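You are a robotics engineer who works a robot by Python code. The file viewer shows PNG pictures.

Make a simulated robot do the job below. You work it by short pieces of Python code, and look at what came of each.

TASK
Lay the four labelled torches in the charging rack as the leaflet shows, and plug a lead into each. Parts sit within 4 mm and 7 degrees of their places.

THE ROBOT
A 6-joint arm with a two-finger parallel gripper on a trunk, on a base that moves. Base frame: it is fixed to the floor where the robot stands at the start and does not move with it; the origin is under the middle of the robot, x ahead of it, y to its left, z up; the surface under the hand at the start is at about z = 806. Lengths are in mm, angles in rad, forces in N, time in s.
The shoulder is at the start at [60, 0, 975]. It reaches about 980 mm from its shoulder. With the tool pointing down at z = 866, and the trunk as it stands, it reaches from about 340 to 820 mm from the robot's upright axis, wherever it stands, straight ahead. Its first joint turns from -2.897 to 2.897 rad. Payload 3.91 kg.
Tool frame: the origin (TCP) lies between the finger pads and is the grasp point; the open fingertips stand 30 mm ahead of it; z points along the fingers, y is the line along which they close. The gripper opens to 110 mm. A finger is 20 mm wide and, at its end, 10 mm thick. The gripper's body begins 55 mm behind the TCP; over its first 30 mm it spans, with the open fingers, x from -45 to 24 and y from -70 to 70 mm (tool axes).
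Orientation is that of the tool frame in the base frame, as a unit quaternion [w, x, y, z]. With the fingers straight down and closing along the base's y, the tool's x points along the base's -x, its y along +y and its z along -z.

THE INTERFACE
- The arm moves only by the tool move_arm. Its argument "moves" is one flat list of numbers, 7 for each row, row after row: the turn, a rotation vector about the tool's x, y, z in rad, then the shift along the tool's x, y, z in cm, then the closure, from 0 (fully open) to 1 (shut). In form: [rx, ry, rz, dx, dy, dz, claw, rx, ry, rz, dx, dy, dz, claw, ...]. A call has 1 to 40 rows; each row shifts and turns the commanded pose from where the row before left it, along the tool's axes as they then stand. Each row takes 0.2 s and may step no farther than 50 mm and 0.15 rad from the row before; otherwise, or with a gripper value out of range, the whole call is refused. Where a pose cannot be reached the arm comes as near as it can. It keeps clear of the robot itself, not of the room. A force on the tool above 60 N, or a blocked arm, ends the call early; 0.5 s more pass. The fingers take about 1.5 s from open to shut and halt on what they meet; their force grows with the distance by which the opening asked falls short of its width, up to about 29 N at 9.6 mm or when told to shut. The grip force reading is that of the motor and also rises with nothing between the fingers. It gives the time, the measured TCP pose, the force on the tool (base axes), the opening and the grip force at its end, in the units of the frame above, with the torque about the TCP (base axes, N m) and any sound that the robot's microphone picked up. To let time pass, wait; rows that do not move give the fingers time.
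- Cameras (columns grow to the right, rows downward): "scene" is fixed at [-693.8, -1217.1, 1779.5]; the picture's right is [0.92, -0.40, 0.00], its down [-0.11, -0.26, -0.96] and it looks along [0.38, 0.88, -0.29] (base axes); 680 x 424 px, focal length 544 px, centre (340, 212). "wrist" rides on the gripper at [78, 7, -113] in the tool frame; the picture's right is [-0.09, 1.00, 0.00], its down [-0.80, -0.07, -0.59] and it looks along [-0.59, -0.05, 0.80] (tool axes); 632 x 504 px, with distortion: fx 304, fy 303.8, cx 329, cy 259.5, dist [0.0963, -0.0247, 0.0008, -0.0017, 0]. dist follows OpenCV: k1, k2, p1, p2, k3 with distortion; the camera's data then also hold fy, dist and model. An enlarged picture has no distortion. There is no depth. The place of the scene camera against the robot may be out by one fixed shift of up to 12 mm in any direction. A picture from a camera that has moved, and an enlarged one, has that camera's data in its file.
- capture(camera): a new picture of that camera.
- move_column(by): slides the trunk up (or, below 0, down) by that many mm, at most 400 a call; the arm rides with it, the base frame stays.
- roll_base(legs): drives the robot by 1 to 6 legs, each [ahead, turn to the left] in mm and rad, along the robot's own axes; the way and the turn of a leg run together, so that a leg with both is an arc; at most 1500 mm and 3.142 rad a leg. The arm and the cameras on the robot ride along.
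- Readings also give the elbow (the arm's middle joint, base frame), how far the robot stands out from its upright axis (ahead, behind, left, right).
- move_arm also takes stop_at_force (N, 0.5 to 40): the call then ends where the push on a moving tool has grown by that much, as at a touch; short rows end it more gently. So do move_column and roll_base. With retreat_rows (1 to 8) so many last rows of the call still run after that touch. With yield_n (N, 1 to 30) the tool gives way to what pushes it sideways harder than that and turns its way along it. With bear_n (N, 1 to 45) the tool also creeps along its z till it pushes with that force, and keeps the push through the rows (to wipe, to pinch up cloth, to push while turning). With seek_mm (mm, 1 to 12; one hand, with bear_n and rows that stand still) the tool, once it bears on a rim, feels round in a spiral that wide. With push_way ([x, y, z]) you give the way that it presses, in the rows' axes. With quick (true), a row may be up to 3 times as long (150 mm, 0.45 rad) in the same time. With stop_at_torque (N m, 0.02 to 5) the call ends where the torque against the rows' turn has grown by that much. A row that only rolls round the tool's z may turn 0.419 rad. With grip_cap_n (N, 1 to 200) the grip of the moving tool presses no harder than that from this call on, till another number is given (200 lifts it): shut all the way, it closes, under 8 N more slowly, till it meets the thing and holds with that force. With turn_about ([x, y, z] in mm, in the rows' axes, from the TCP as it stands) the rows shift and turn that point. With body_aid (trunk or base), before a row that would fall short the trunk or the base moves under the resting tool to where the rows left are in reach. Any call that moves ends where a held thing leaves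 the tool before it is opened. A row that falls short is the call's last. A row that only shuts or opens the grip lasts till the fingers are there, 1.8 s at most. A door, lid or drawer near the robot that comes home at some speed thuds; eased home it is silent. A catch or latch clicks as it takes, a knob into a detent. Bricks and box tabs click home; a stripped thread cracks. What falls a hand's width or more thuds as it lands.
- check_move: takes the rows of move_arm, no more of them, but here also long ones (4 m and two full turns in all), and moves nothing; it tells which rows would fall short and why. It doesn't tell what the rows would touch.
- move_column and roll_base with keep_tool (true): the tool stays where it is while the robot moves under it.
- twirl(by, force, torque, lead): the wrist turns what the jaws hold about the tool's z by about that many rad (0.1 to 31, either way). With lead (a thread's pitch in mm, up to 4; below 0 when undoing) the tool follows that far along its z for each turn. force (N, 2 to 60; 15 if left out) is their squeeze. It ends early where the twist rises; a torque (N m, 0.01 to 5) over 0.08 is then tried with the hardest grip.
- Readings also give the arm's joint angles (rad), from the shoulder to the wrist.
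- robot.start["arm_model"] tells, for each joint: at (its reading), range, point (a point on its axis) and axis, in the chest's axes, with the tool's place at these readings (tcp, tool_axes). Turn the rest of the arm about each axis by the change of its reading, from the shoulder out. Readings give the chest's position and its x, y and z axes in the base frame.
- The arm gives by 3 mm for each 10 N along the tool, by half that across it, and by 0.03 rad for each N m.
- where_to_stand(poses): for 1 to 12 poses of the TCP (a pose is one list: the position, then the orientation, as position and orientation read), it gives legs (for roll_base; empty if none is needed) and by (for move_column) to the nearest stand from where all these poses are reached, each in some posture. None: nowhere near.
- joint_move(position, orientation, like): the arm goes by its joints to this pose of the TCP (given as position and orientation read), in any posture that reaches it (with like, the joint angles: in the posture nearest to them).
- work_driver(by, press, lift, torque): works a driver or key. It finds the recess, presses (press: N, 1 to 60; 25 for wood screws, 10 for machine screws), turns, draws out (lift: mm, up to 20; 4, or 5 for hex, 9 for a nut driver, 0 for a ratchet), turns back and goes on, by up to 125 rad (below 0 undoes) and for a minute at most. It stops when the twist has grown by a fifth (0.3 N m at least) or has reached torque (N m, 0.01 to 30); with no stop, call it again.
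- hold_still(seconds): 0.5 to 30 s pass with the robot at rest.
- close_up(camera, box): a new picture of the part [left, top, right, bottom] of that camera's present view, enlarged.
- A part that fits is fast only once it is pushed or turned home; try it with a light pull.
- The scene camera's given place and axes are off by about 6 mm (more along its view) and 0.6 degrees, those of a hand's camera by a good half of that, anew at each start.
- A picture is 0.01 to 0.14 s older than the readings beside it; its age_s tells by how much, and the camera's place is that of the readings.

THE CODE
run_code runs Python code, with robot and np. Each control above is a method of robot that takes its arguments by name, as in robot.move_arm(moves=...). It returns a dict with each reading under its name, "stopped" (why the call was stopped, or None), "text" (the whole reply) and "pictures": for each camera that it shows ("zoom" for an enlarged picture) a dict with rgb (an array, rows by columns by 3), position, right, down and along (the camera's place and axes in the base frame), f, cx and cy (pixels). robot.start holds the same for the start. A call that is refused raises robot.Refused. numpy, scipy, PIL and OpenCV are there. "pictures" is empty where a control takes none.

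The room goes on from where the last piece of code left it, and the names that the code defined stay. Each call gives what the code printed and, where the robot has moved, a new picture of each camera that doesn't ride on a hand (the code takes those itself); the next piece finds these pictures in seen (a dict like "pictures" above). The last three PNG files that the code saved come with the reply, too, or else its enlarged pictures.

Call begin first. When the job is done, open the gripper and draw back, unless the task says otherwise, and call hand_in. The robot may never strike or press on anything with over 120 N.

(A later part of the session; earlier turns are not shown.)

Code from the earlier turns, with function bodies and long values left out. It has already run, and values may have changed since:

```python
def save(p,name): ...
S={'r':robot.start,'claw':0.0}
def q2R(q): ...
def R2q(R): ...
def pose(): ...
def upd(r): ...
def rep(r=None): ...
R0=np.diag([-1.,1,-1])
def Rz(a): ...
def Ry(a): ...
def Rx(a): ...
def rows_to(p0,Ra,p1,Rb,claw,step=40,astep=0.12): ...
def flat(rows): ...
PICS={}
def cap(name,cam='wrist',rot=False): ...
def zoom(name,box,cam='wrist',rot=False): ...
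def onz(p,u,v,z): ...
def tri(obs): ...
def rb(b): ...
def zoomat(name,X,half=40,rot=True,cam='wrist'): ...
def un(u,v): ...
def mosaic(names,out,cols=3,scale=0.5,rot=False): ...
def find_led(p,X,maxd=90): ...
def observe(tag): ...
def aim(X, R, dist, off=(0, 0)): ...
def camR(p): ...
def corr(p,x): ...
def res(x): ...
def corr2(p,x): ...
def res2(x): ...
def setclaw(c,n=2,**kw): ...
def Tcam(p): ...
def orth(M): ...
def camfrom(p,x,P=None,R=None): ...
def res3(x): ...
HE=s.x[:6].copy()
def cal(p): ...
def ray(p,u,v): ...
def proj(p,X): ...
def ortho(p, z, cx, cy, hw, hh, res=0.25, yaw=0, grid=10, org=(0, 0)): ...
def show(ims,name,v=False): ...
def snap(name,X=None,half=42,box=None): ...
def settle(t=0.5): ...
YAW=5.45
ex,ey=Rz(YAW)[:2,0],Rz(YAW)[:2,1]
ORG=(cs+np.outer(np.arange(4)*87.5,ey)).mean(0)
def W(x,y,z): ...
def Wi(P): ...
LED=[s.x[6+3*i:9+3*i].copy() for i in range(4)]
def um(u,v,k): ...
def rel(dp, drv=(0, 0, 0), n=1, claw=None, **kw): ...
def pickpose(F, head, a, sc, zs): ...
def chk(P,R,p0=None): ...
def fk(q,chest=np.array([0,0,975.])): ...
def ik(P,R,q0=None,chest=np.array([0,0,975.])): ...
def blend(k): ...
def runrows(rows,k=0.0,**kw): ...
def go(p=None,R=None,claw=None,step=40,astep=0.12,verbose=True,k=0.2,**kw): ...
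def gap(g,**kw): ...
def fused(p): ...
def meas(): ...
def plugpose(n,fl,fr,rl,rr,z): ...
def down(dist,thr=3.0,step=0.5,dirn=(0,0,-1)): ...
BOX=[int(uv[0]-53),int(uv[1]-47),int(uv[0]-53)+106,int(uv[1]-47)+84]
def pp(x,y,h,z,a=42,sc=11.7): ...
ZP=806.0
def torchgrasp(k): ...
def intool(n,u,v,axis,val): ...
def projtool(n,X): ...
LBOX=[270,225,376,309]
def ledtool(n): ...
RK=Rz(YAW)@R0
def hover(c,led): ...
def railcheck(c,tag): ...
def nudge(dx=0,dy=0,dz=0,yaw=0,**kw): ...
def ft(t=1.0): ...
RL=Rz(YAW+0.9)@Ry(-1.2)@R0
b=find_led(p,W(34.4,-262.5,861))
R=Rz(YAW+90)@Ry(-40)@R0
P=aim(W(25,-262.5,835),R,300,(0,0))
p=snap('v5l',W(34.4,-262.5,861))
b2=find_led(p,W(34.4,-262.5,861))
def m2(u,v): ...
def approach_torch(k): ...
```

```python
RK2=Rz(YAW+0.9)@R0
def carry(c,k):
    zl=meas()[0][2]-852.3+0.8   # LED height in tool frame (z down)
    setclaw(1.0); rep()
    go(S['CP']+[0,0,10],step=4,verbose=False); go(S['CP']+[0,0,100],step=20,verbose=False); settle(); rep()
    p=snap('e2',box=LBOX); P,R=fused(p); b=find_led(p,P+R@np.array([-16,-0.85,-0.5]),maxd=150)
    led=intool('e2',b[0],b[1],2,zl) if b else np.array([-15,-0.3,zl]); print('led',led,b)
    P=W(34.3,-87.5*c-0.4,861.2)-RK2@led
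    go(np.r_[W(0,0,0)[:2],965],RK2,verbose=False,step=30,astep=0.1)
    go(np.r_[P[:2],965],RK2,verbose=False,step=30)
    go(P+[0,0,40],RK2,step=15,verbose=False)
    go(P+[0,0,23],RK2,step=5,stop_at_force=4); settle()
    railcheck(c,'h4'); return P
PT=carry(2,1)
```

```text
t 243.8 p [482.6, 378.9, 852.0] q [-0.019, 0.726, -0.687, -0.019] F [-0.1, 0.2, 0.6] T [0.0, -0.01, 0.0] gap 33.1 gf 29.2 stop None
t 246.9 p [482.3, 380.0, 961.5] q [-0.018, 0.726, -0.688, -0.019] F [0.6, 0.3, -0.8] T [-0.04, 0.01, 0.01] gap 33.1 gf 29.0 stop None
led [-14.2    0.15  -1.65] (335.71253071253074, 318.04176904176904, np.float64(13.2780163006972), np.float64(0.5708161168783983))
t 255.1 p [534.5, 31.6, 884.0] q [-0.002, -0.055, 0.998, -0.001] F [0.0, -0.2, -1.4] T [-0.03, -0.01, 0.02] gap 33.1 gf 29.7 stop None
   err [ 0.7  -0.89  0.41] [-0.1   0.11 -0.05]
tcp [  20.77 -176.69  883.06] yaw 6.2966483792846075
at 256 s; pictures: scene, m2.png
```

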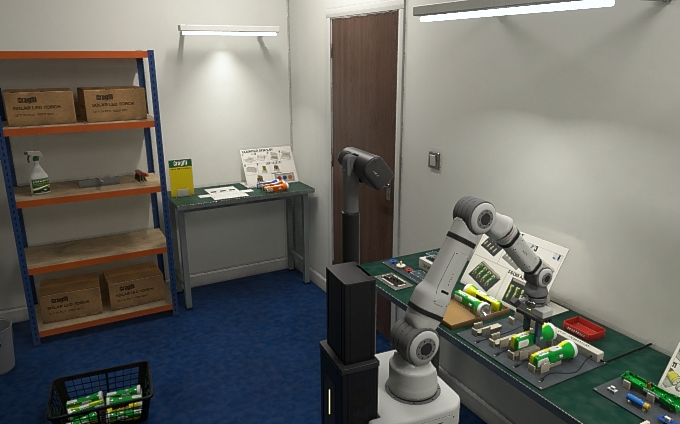

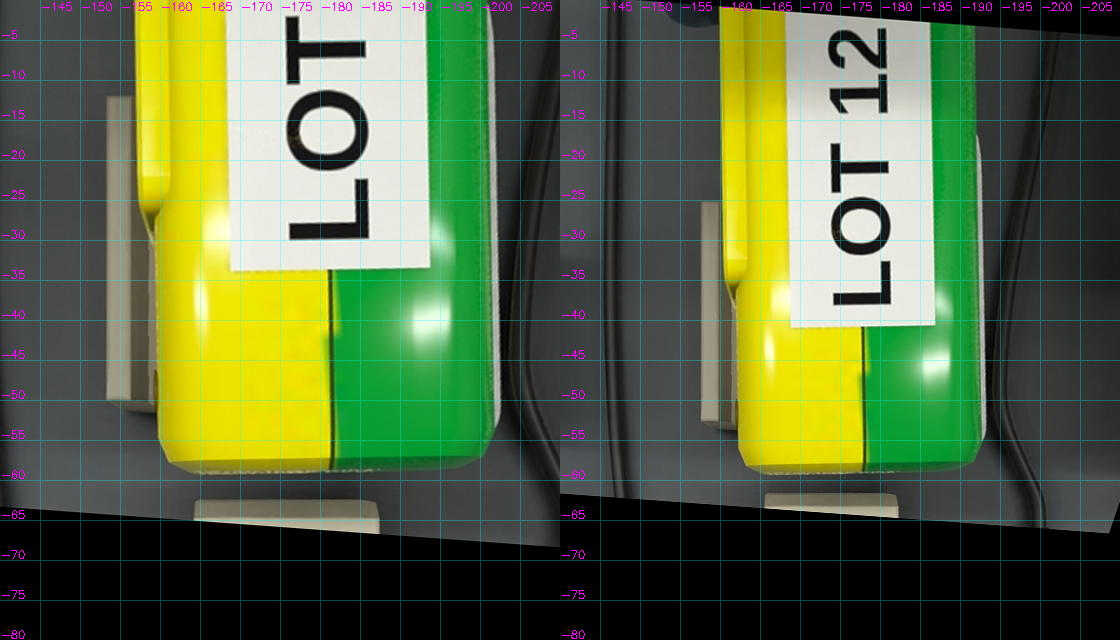

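```python
nudge(-1.5,1.0,0,-0.9); nudge(dz=-4,step=2,stop_at_force=3); settle(); railcheck(2,'h4')
r=down(24,thr=3.5,step=0.8); print(Wi(meas()[0]),ft())
snap('h5z',box=[190,10,430,202]); mosaic(['h5z'],'m1',cols=1,scale=1,rot=True)
```

```text
tcp [  19.08 -175.45  879.12] yaw 5.481677540719185
t 261.8 p [532.6, 32.2, 865.8] q [-0.002, -0.048, 0.999, -0.002] F [-0.7, -0.7, -1.8] T [-0.01, 0.07, -0.02] gap 33.1 gf 29.3 stop stopped in row 18: the force on the tool changed by as much as was asked; the commanded pose now lies on the row's line, as far along as the tool got
[  19.39 -175.23  866.12] (array([-0.78,  0.28, -0.8 ]), array([  5.7 ,  59.73, -20.  ]))
at 263 s; pictures: scene, m2.png, m1.png
```

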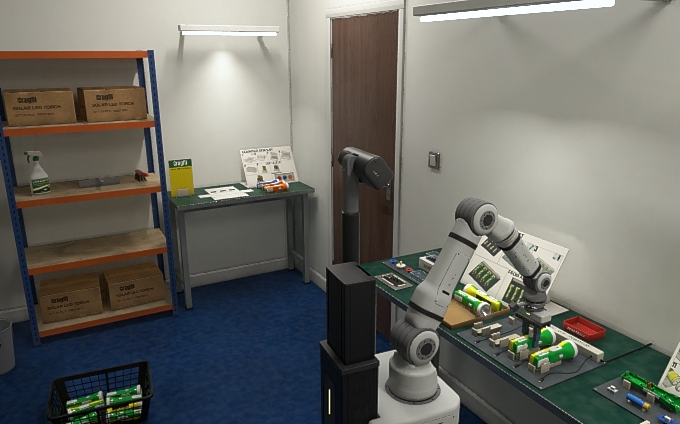

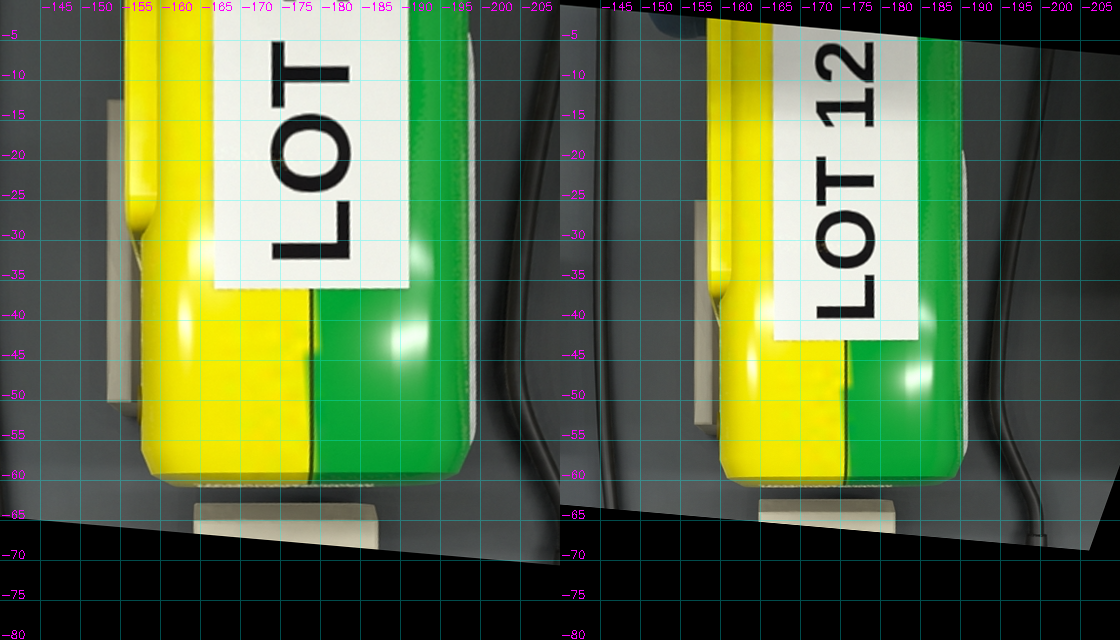

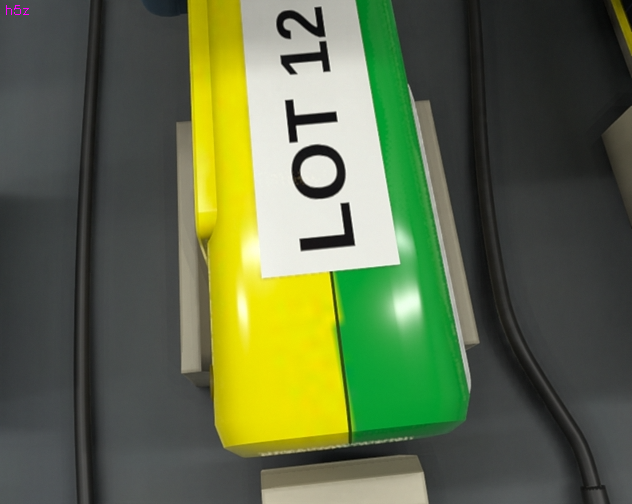

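```python
nudge(-1.2,0,0.5); print(ft(),Wi(meas()[0]))
r=down(10,thr=3.5,step=0.6); print(Wi(meas()[0]),ft())
```

```text
(array([-0.47, -1.76, -1.4 ]), array([-59.73,   5.7 , 100.  ])) [  18.38 -174.51  866.63]
t 267.2 p [532.2, 32.2, 861.6] q [-0.002, -0.048, 0.999, -0.002] F [-0.5, 0.4, -1.8] T [0.0, 0.03, 0.01] gap 33.1 gf 28.2 stop stopped in row 12: the force on the tool changed by as much as was asked; the commanded pose now lies on the row's line, as far along as the tool got
[  18.54 -174.98  861.51] (array([ 0.94, -1.7 ,  0.1 ]), array([-61.63, -14.21,  20.  ]))
at 268 s; pictures: scene
```

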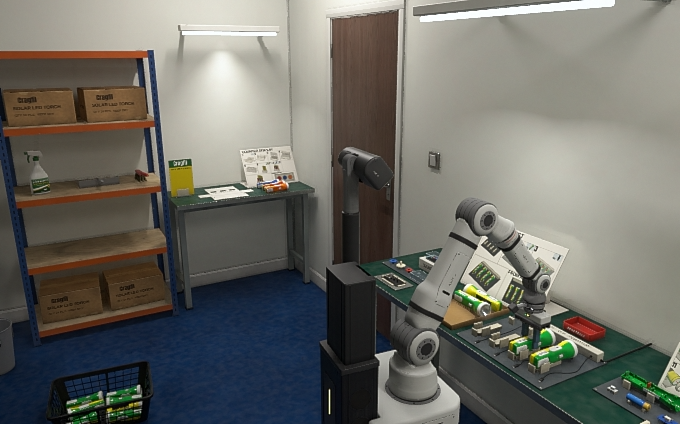

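```python
nudge(0,-0.6,0.3)
r=down(5,thr=5,step=0.5); print(Wi(meas()[0]),ft())
def release_and_view(c):
    gap(47); settle()
    go(S['CP']+[0,0,60],step=10,verbose=False,stop_at_force=6)
    R=Rz(YAW)@Ry(14)@R0
    go(aim(W(15,-87.5*c,850),R,290,(0,0)),R,claw=0,verbose=False); settle(); snap(f'v{c}',W(22,-87.5*c,850),half=115)
    p=snap(f'v{c}l',W(34.4,-87.5*c,861)); b=find_led(p,W(34.4,-87.5*c,861)); print(b and Wi(onz(f'v{c}l',b[0],b[1],861.2)))
    show([ortho(f'v{c}',859.8,25,-87.5*c,45,105,res=0.25,yaw=YAW,org=ORG)],'m2')
    zoomat('s1',W(20,-87.5*c,840),35,rot=False,cam='scene')
release_and_view(2)
```

```text
t 270.4 p [530.4, 32.0, 860.8] q [0.0, -0.048, 0.999, -0.001] F [0.9, -0.8, 1.5] T [0.02, -0.02, 0.02] gap 33.1 gf 29.0 stop stopped in row 7: the force on the tool changed by as much as was asked; the commanded pose now lies on the row's line, as far along as the tool got
[  17.95 -175.82  861.46] (array([-0.25, -0.48,  0.9 ]), array([ 45.03, -54.52, -10.  ]))
[  32.95 -175.8   861.2 ]
at 277 s; pictures: scene, m2.png, s1.png
```

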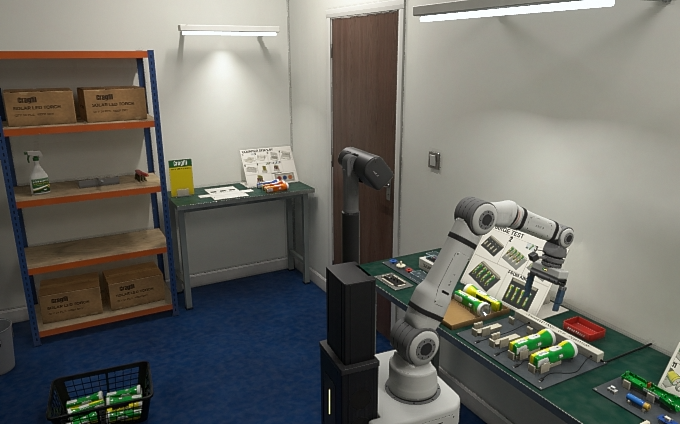

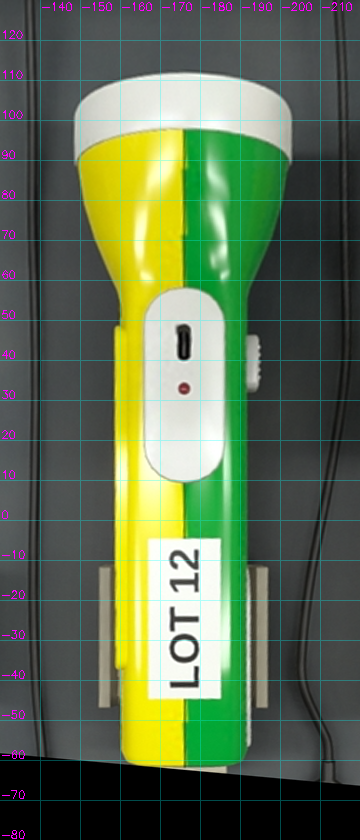

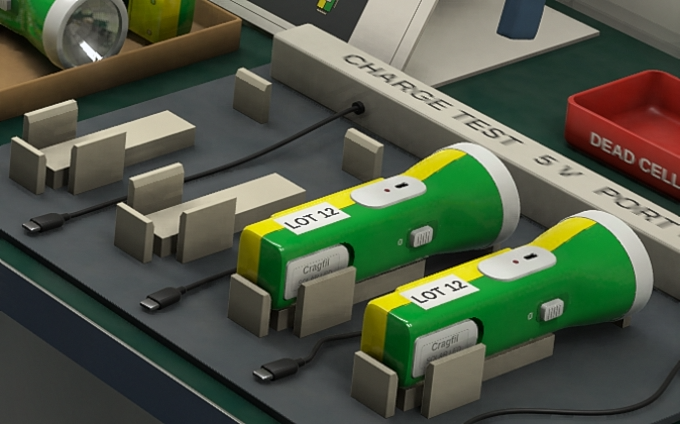

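```python
approach_torch(2)
```

```text
led err [ 0.56  0.29 -0.01]
t 286.7 p [549.7, 394.2, 852.3] q [0.019, 0.691, 0.723, -0.019] F [0.8, -0.1, -0.3] T [-0.03, -0.01, 0.04] gap 47.8 gf 0.1 stop None
   err [-0.61  0.01  0.82] [-0.07 -0.   -0.  ]
[-15.03   0.34  -0.5 ]
at 287 s; pictures: scene, m1.png
```

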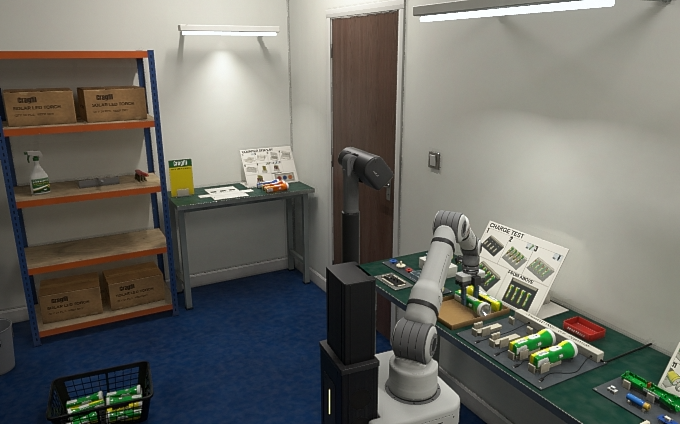

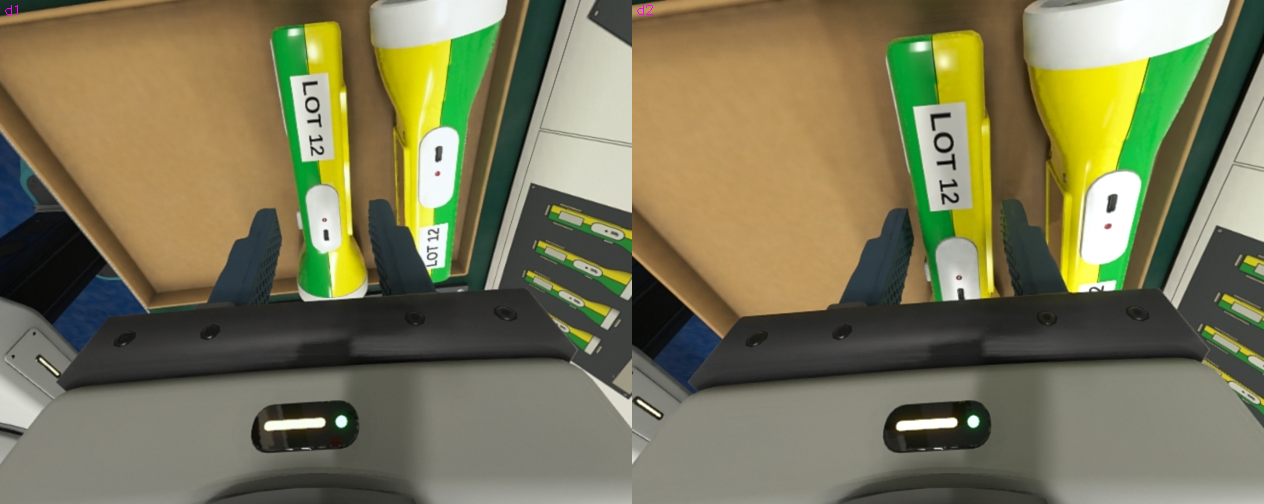

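```python
RK2=Rz(YAW+0.4)@R0
PT=carry(1,2)
```

```text
t 288.2 p [549.8, 394.4, 852.4] q [0.019, 0.691, 0.723, -0.019] F [-0.4, -0.5, 1.0] T [-0.01, 0.0, 0.03] gap 33.2 gf 29.3 stop None
t 291.2 p [551.6, 395.4, 962.8] q [0.019, 0.691, 0.723, -0.019] F [-0.5, -0.3, -1.2] T [0.02, 0.02, -0.01] gap 33.2 gf 29.2 stop None
led [-16.12  -0.02   0.47] (335.78398791540786, 319.445367573011, np.float64(12.468550528617783), np.float64(0.6218541747745067))
t 298.7 p [521.8, 119.8, 883.6] q [-0.001, -0.052, 0.999, 0.0] F [-0.3, 0.3, -1.6] T [0.01, 0.02, 0.0] gap 33.2 gf 29.4 stop None
   err [-1.52 -0.43 -1.03] [0.06 0.1  0.03]
tcp [ 16.81 -88.22 884.29] yaw 5.885280941684329
at 299 s; pictures: scene, m2.png
```

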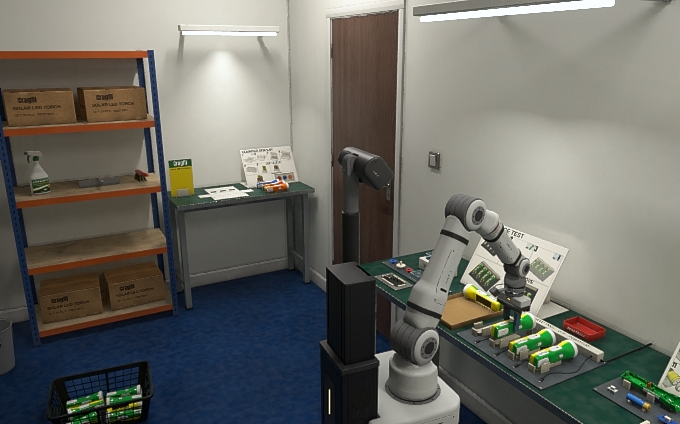

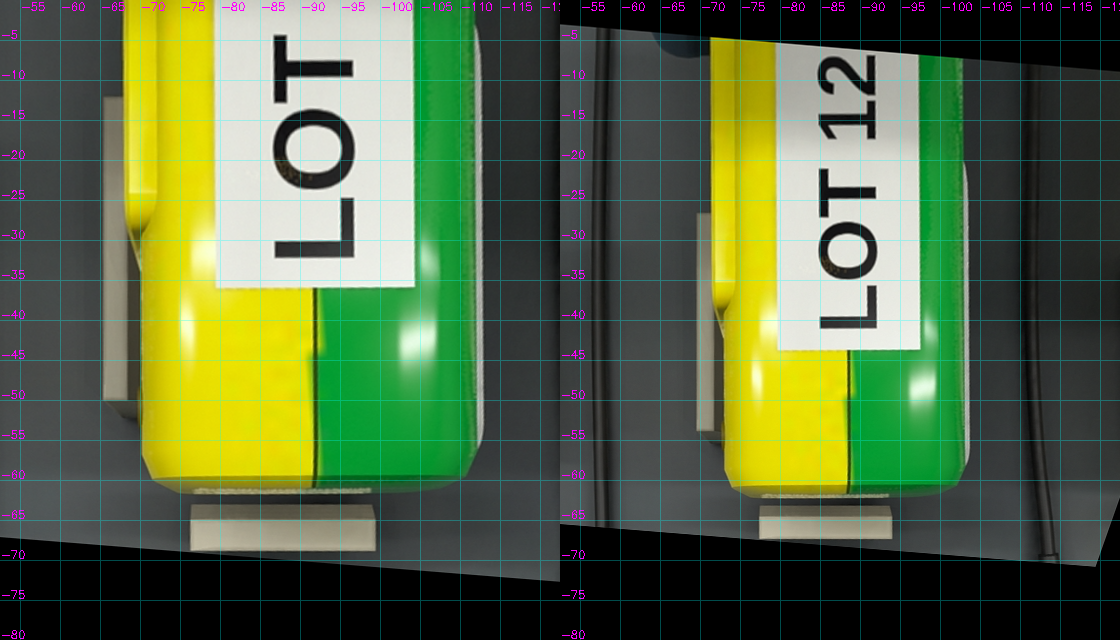

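```python
nudge(0.3,0.3,0,-0.2)
r=down(28,thr=4,step=0.8); z=meas()[0][2]; print(Wi(meas()[0]),ft(),PT[2])
if z<PT[2]+2: release_and_view(1)
```

```text
t 305.7 p [523.1, 120.0, 865.0] q [-0.001, -0.052, 0.999, 0.0] F [-1.1, 0.0, -0.6] T [-0.04, 0.05, 0.04] gap 33.2 gf 28.9 stop stopped in row 27: the force on the tool changed by as much as was asked; the commanded pose now lies on the row's line, as far along as the tool got
[ 18.24 -87.33 865.07] (array([-0.18,  0.22, -1.3 ]), array([-24.17,  62.58,  10.  ])) 861.6740740858836
at 307 s; pictures: scene
```

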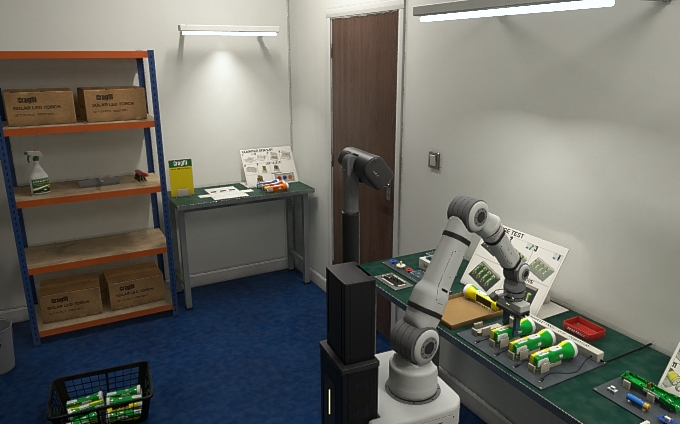

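```python
nudge(-1.0,-0.5,0.3)
r=down(8,thr=4.5,step=0.5); z=meas()[0][2]; print(Wi(meas()[0]),ft(),PT[2])
if z<PT[2]+1.7: release_and_view(1)
```

```text
t 309.5 p [520.9, 119.7, 863.2] q [-0.001, -0.052, 0.999, 0.0] F [-0.5, 0.3, -1.5] T [0.0, 0.0, 0.01] gap 33.2 gf 28.8 stop stopped in row 10: the force on the tool changed by as much as was asked; the commanded pose now lies on the row's line, as far along as the tool got
[ 16.63 -87.83 862.57] (array([ 0.21,  0.08, -0.9 ]), array([21.81, 18.01, 10.  ])) 861.6740740858836
[ 33.18 -86.88 861.2 ]
at 317 s; pictures: scene, m2.png, s1.png
```

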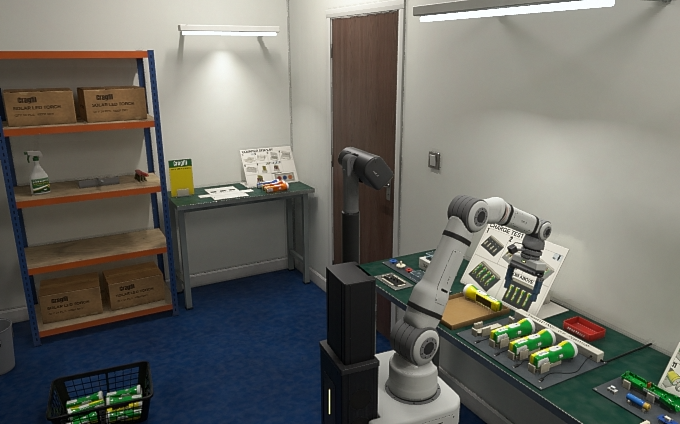

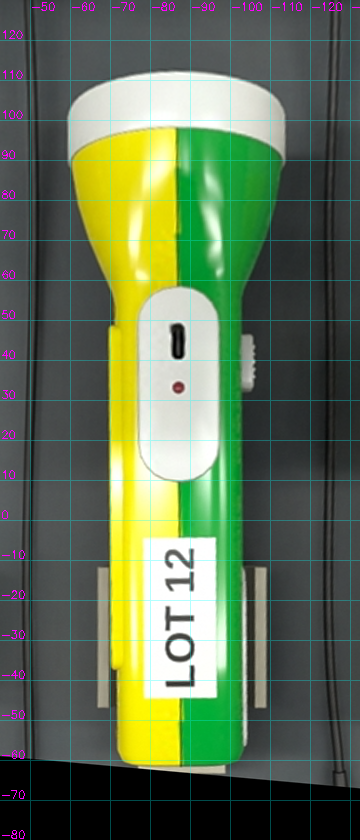

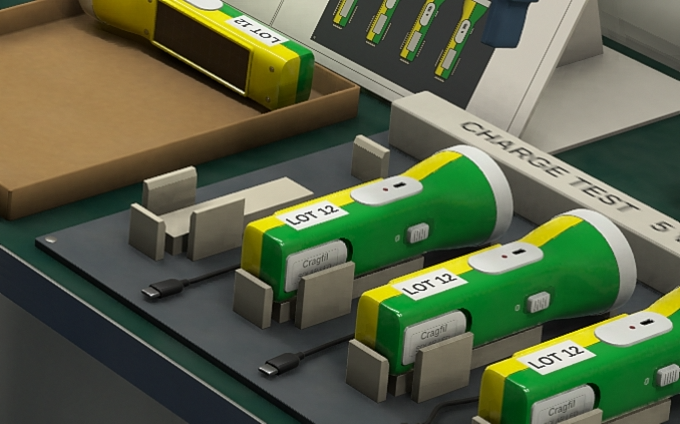

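```python
print('top right',tri([('w1',*un(340,225)),('w3',*un(471,260))]))
print('bottom left',tri([('w1',*un(110,391)),('w2',*un(122,497))]))
print('bottom right',onz('w1',*un(342,395),805))
P,R=torchgrasp(3); print(P,[P+R@np.array(v) for v in [(0,-70,-55),(0,-70,-105),(0,-40,30)]], ik(P,R))
```

```text
top right (array([ 854.01,  215.9 , 1063.15]), array([0.92, 0.92]))
bottom left (array([673.89, 627.5 , 794.59]), array([0.27, 0.27]))
bottom right [712.17 203.26 805.  ]
[618.35 389.86 850.97] [array([687.95, 397.81, 905.89]), array([688.36, 395.22, 955.82]), array([657.63, 397.58, 821.01])] (array([-0.6 ,  0.88,  0.  ,  1.19,  0.05,  1.05, -1.16]), np.float64(1.469878623234694e-13))
at 317 s; pictures: none, as the robot has not moved
```

```python
a=onz('Tz3',*um(740,680,3),826); b=onz('Tz3',*um(1200,643,3),826); print(a,b, a+(b-a)*(397-a[1])/(b[1]-a[1]))
xw=(a+(b-a)*(397-a[1])/(b[1]-a[1]))[0]
if xw>657: approach_torch(3)
```

```text
[650.26 494.98 826.  ] [667.06 300.86 826.  ] [658.74 397.   826.  ]
led err [ 0.68 -1.18 -0.  ]
t 325.9 p [618.7, 390.0, 851.1] q [-0.015, 0.757, -0.653, -0.021] F [-1.1, 0.5, -0.1] T [0.0, 0.03, 0.01] gap 46.6 gf 0.1 stop None
   err [0.91 0.24 0.02] [-0.08  0.17 -0.36]
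[-14.13  -0.23  -0.5 ]
at 326 s; pictures: scene, m1.png
```

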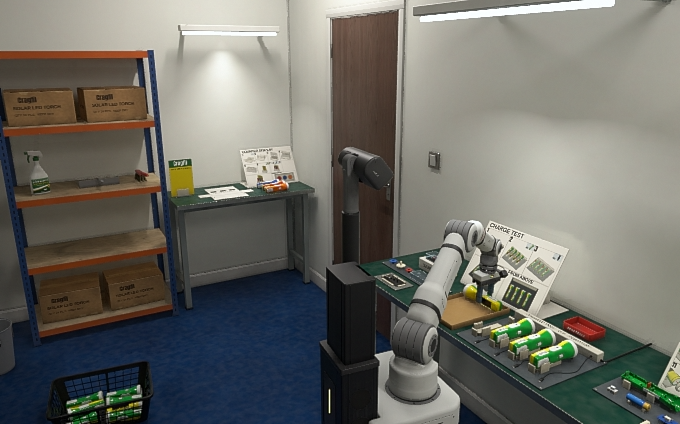

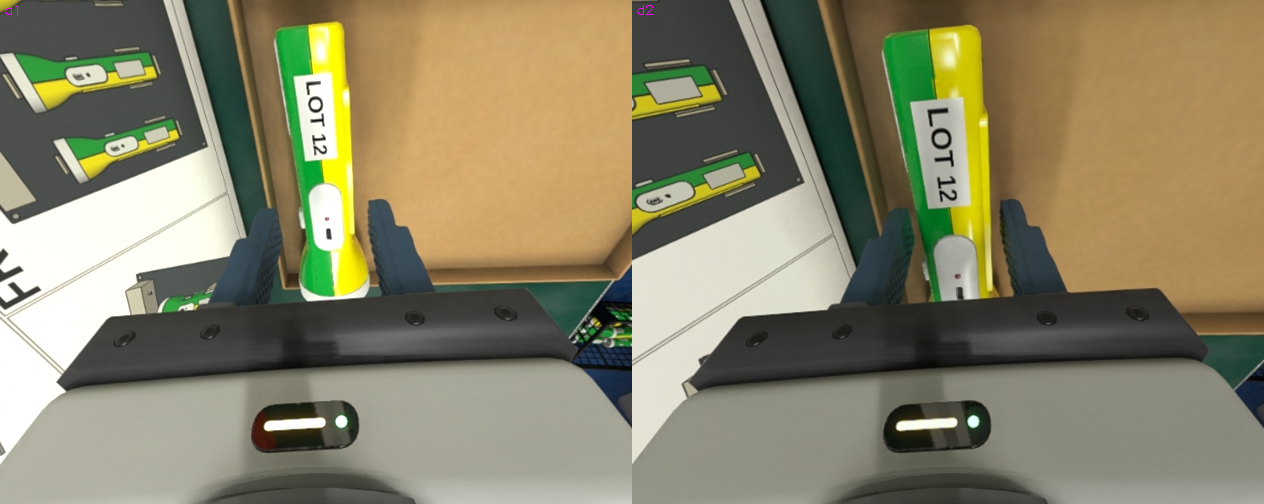

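```python
PT=carry(0,3)
```

```text
t 327.4 p [619.0, 390.3, 851.3] q [-0.016, 0.76, -0.649, -0.021] F [0.2, 0.2, 0.8] T [0.01, -0.01, -0.01] gap 33.3 gf 29.5 stop None
t 331.0 p [618.3, 390.5, 960.1] q [-0.016, 0.76, -0.649, -0.021] F [0.3, 0.2, -0.8] T [-0.06, 0.0, 0.02] gap 33.3 gf 28.9 stop None
led [-14.28   0.01  -0.42] (334.1241483724451, 309.29674489023466, np.float64(19.3496400968751), np.float64(0.6259167104318651))
t 338.8 p [516.9, 206.1, 884.0] q [0.001, -0.049, 0.999, 0.001] F [0.0, 0.1, -2.2] T [0.02, 0.03, 0.01] gap 33.3 gf 28.4 stop None
   err [ 0.49 -0.34  0.03] [ 0.16 -0.22 -0.28]
tcp [ 20.47  -0.9  883.85] yaw 5.569799647284193
at 339 s; pictures: scene, m2.png
```

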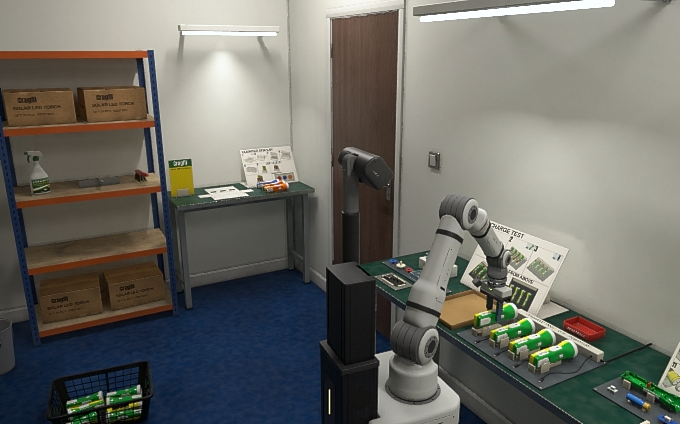

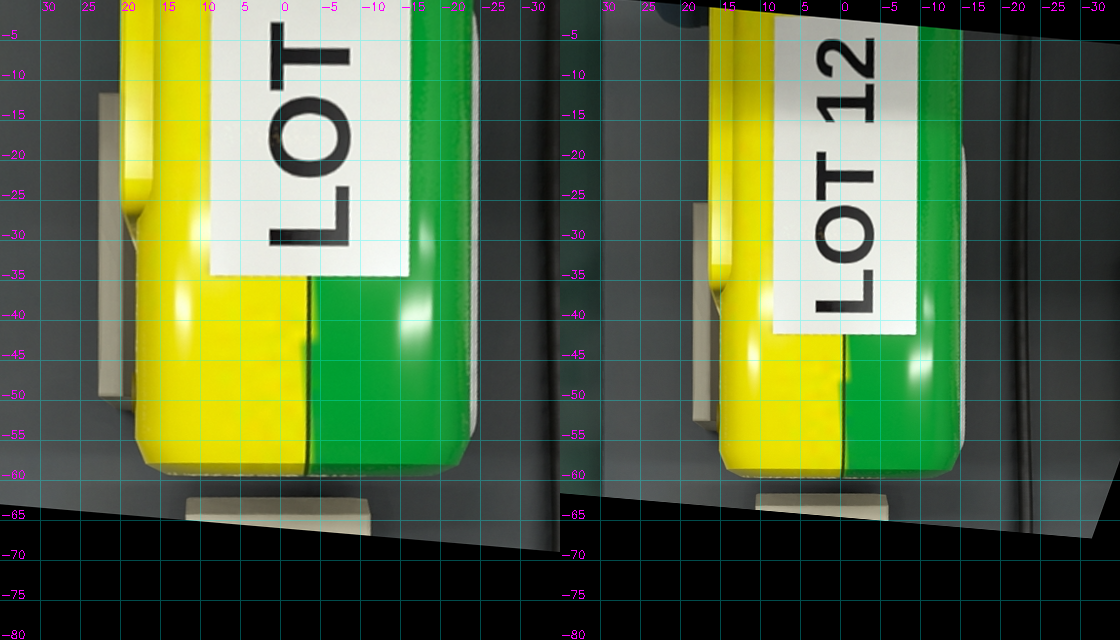

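```python
nudge(-1.8,0,0,0.2)
r=down(28,thr=4,step=0.8); z=meas()[0][2]; print(Wi(meas()[0]),ft(),PT[2])
if z<PT[2]+1.7: release_and_view(0)
```

```text
t 346.4 p [515.1, 207.0, 862.3] q [0.001, -0.053, 0.999, 0.001] F [-0.2, 0.0, -0.8] T [0.0, 0.03, -0.04] gap 33.3 gf 28.8 stop stopped in row 30: the force on the tool changed by as much as was asked; the commanded pose now lies on the row's line, as far along as the tool got
[ 18.22  -0.53 861.92] (array([-0.39,  0.14, -1.6 ]), array([-0.95, -9.95, 40.  ])) 860.7796453567221
[ 33.04  -0.35 861.2 ]
at 354 s; pictures: scene, m2.png, s1.png
```

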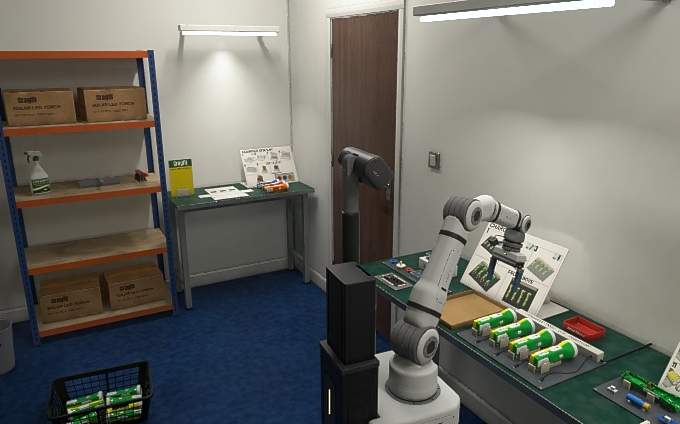

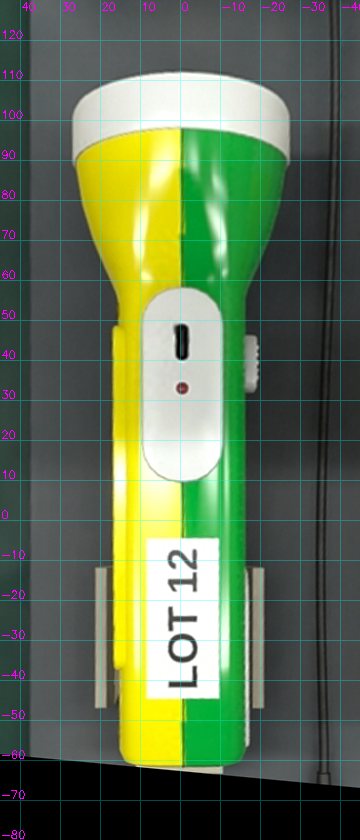

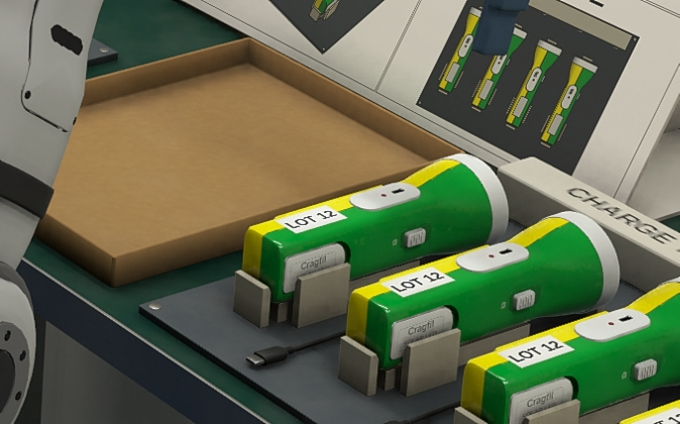

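```python
R=Rz(YAW)@Ry(18)@R0
LEDR={}
for c in (3,2,1,0):
    go(aim(W(40,-87.5*c,861),R,205,(0,0)),R,claw=0,verbose=False); settle()
    p=snap(f'port{c}',W(36,-87.5*c,861)); b=find_led(p,W(33.3,-87.5*c,861)); LEDR[c]=(b[0],b[1]); print(c,Wi(onz(f'port{c}',b[0],b[1],861.2)))
show([np.hstack([ortho(f'port{c}',861,40,-87.5*c,12,14,res=0.05,yaw=YAW,org=ORG,grid=2) for c in cc]) for cc in ((0,1),(2,3))],'m2',v=True)
```

```text
3 [  34.15 -262.84  861.2 ]
2 [  32.58 -175.87  861.2 ]
1 [ 33.01 -86.65 861.2 ]
0 [ 33.32  -0.17 861.2 ]
at 361 s; pictures: scene, m2.png
```

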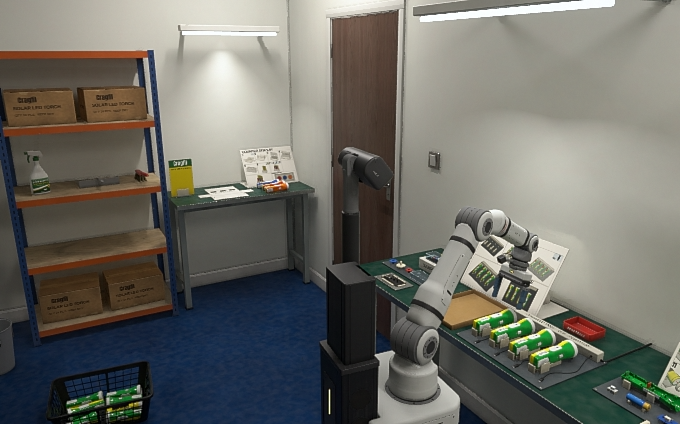

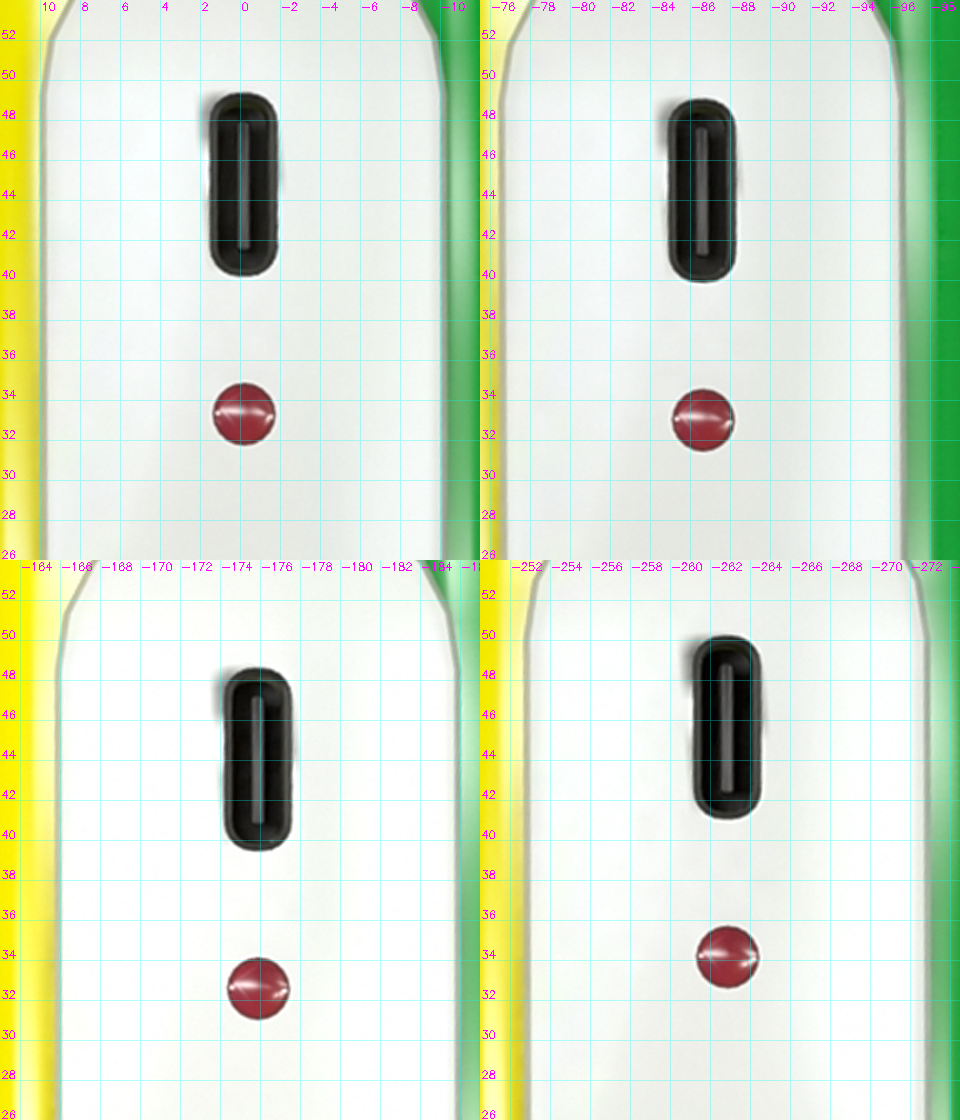

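```python
PORT={0:W(44.8,-0.2,860.8),1:W(44.5,-86.6,860.8),2:W(44.1,-175.9,860.8),3:W(45.6,-262.8,860.8)}
A=38
def hoverplug(x,y,h,tag):
    P,R=pickpose(W(x,y,0),h+YAW,A,14.5,ZP)
    go(np.r_[S['CP'][:2],max(S['CP'][2],960)],verbose=False)
    go(np.r_[P[:2]+[-15,0],960],R,claw=1-30/110,verbose=False)
    go(P+[-12,0,32],R,verbose=False,step=10,stop_at_force=4); settle(); rep()
    snap(tag,W(x+6,y,810),half=42)
    show([ortho(tag,810,x+8,y,16,22,res=0.05,yaw=YAW,org=ORG,grid=2)],'m2')
hoverplug(-95,-43.75,180,'q0')
```

```text
t 367.6 p [418.7, 156.5, 866.9] q [-0.325, -0.045, 0.945, -0.014] F [1.2, -0.6, -0.4] T [-0.03, 0.02, 0.02] gap 29.4 gf 0.1 stop None
at 368 s; pictures: scene, m2.png
```

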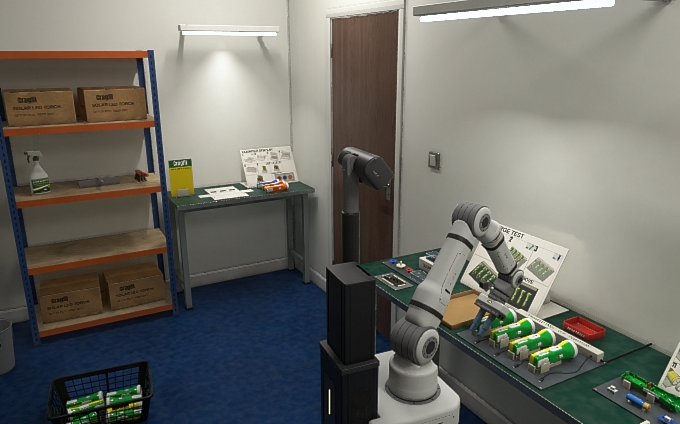

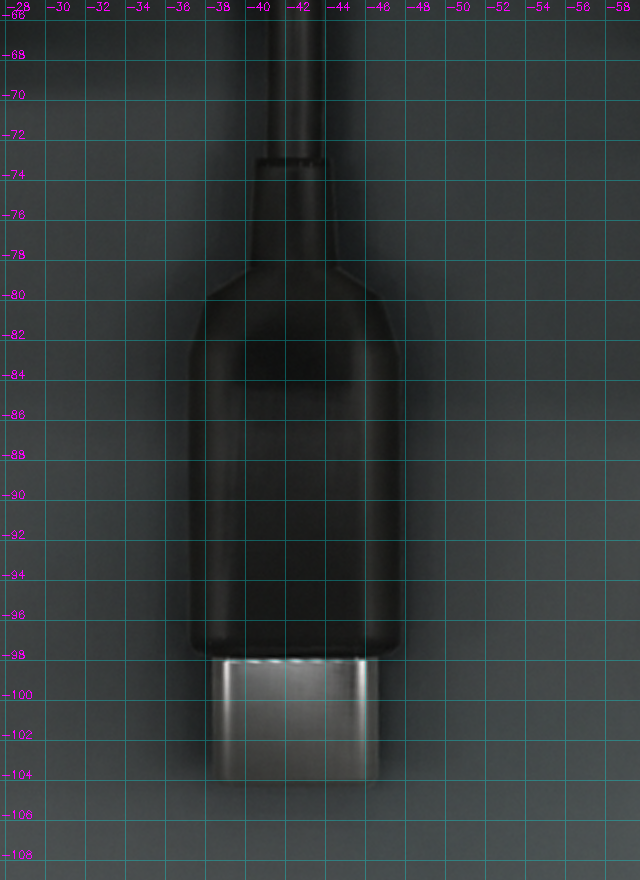

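```python
def lowerplug(x,y,h,sc,a=None,g=16):
    a=a or A
    P,R=pickpose(W(x,y,0),h+YAW,a,sc,ZP)
    gap(g)
    r=go(P+[0,0,28],R,step=5,stop_at_force=3,verbose=False)
    if not r['stopped']: r=go(P+[0,0,10],R,step=2,stop_at_force=3,verbose=False,k=0.5)
    if not r['stopped']: r=go(P+[0,0,4],R,step=2,stop_at_force=3,k=0.5,verbose=False)
    if not r['stopped']: r=go(P+[0,0,3],R,step=2,stop_at_force=3,k=0,verbose=False)
    if not r['stopped']: r=down(7,thr=2.5,step=0.4)
    rep()
    Pm,Rm=meas(); c=Wi(Pm+Rm@[-10,0,30]); print('corner',c,ft())
    snap('c2z',box=BOX); snap('c2'); mosaic(['c2z','c2'],'m1',cols=2,scale=1)
lowerplug(-97.7,-42.7,180,14.5)
```

```text
t 377.6 p [427.4, 156.8, 835.6] q [-0.325, -0.045, 0.944, -0.014] F [0.1, 0.6, 1.2] T [-0.01, 0.01, -0.02] gap 15.6 gf 0.0 stop stopped in row 15: the force on the tool changed by as much as was asked; the commanded pose now lies on the row's line, as far along as the tool got
t 377.6 p [427.4, 156.8, 835.6] q [-0.325, -0.045, 0.944, -0.014] F [0.1, 0.6, 1.2] T [-0.01, 0.01, -0.02] gap 15.6 gf 0.0 stop stopped in row 15: the force on the tool changed by as much as was asked; the commanded pose now lies on the row's line, as far along as the tool got
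corner [-84.07 -41.94 805.42] (array([ 1.04,  0.4 , -0.3 ]), array([ 18.01, -21.81, -20.  ]))
at 379 s; pictures: scene, m1.png
```

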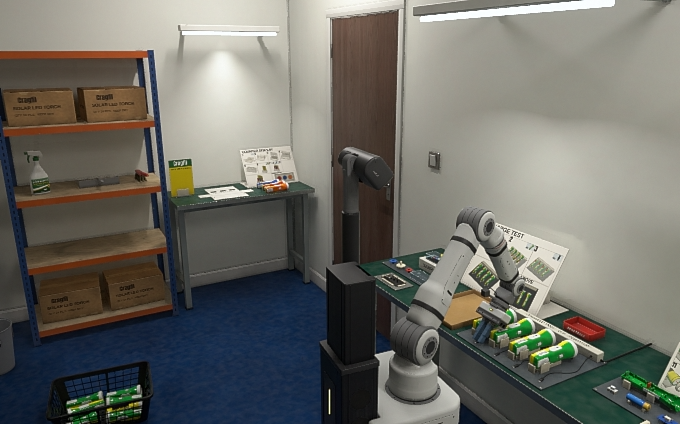

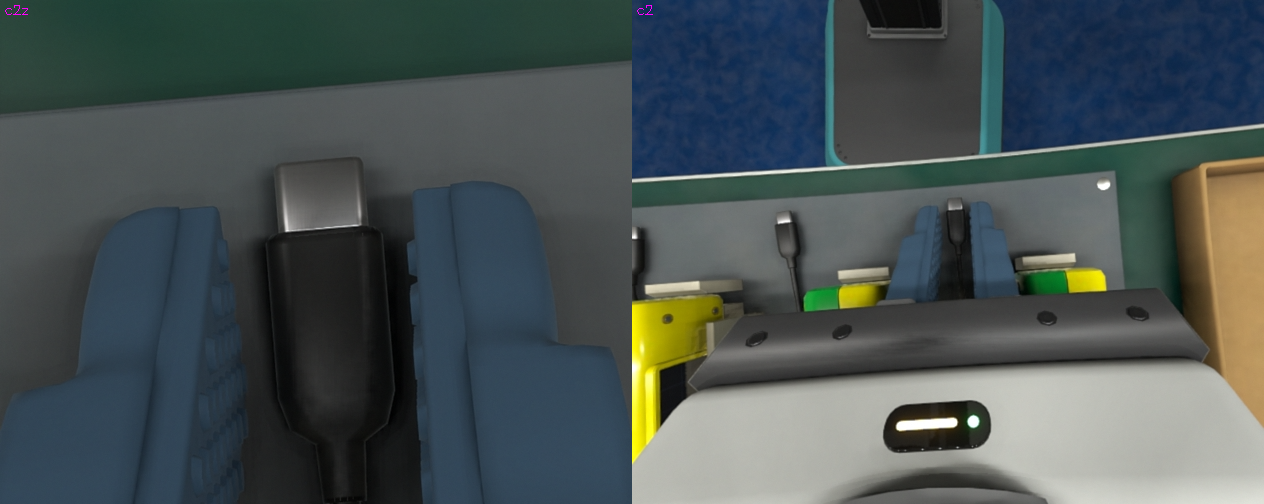

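```python
def gripplug(tag):
    setclaw(1.0); settle(); rep(); Pm,Rm=meas()
    S['dt']=Rm.T@np.r_[Rm[:2,0]/np.linalg.norm(Rm[:2,0]),0]; S['dt'][1]=0; S['dt']/=np.linalg.norm(S['dt']); S['nt']=np.array([S['dt'][2],0,-S['dt'][0]])
    snap(tag+'a',box=BOX)
    go(S['CP']+np.r_[4*ex,12],step=4,verbose=False,stop_at_force=4); go(S['CP']+np.r_[14*ex,50],step=8,verbose=False,stop_at_force=5); settle(); rep()
    snap(tag+'b',box=BOX); mosaic([tag+'a',tag+'b'],'m1',cols=2,scale=1)
def toolortho(n,h,res=0.05,grid=2):
    # view of the plane at height h above the pad corner, in plug axes (up = along the plug, from the corner)
    p=PICS[n]; q=camfrom({k:x for k,x in p.items() if k!='rgb'},HE,np.zeros(3),np.eye(3))
    B=np.stack([S['dt'],np.cross(S['nt'],S['dt']),S['nt']],1); O=np.array([-10,0,30.])
    c=dict(q); c['position']=B.T@(q['position']-O)
    for k in ('right','down','along'): c[k]=B.T@q[k]
    pp_=dict(p); pp_['cal']=c
    return ortho(pp_,h,8,0,10,18,res=res,grid=grid)
gripplug('g0')
show([toolortho('g0a',4.2),toolortho('g0b',4.2)],'m2'); print(S['dt'],S['nt'])
```

```text
t 380.0 p [426.9, 155.8, 835.3] q [-0.328, -0.044, 0.944, -0.017] F [-0.6, 0.7, 1.7] T [0.06, 0.02, -0.01] gap 9.8 gf 28.5 stop None
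t 384.2 p [446.8, 157.4, 898.4] q [-0.327, -0.044, 0.944, -0.017] F [0.2, 0.0, -0.3] T [0.02, 0.01, -0.01] gap 9.8 gf 29.1 stop None
[0.78 0.   0.62] [ 0.62  0.   -0.78]
at 384 s; pictures: scene, m1.png, m2.png
```

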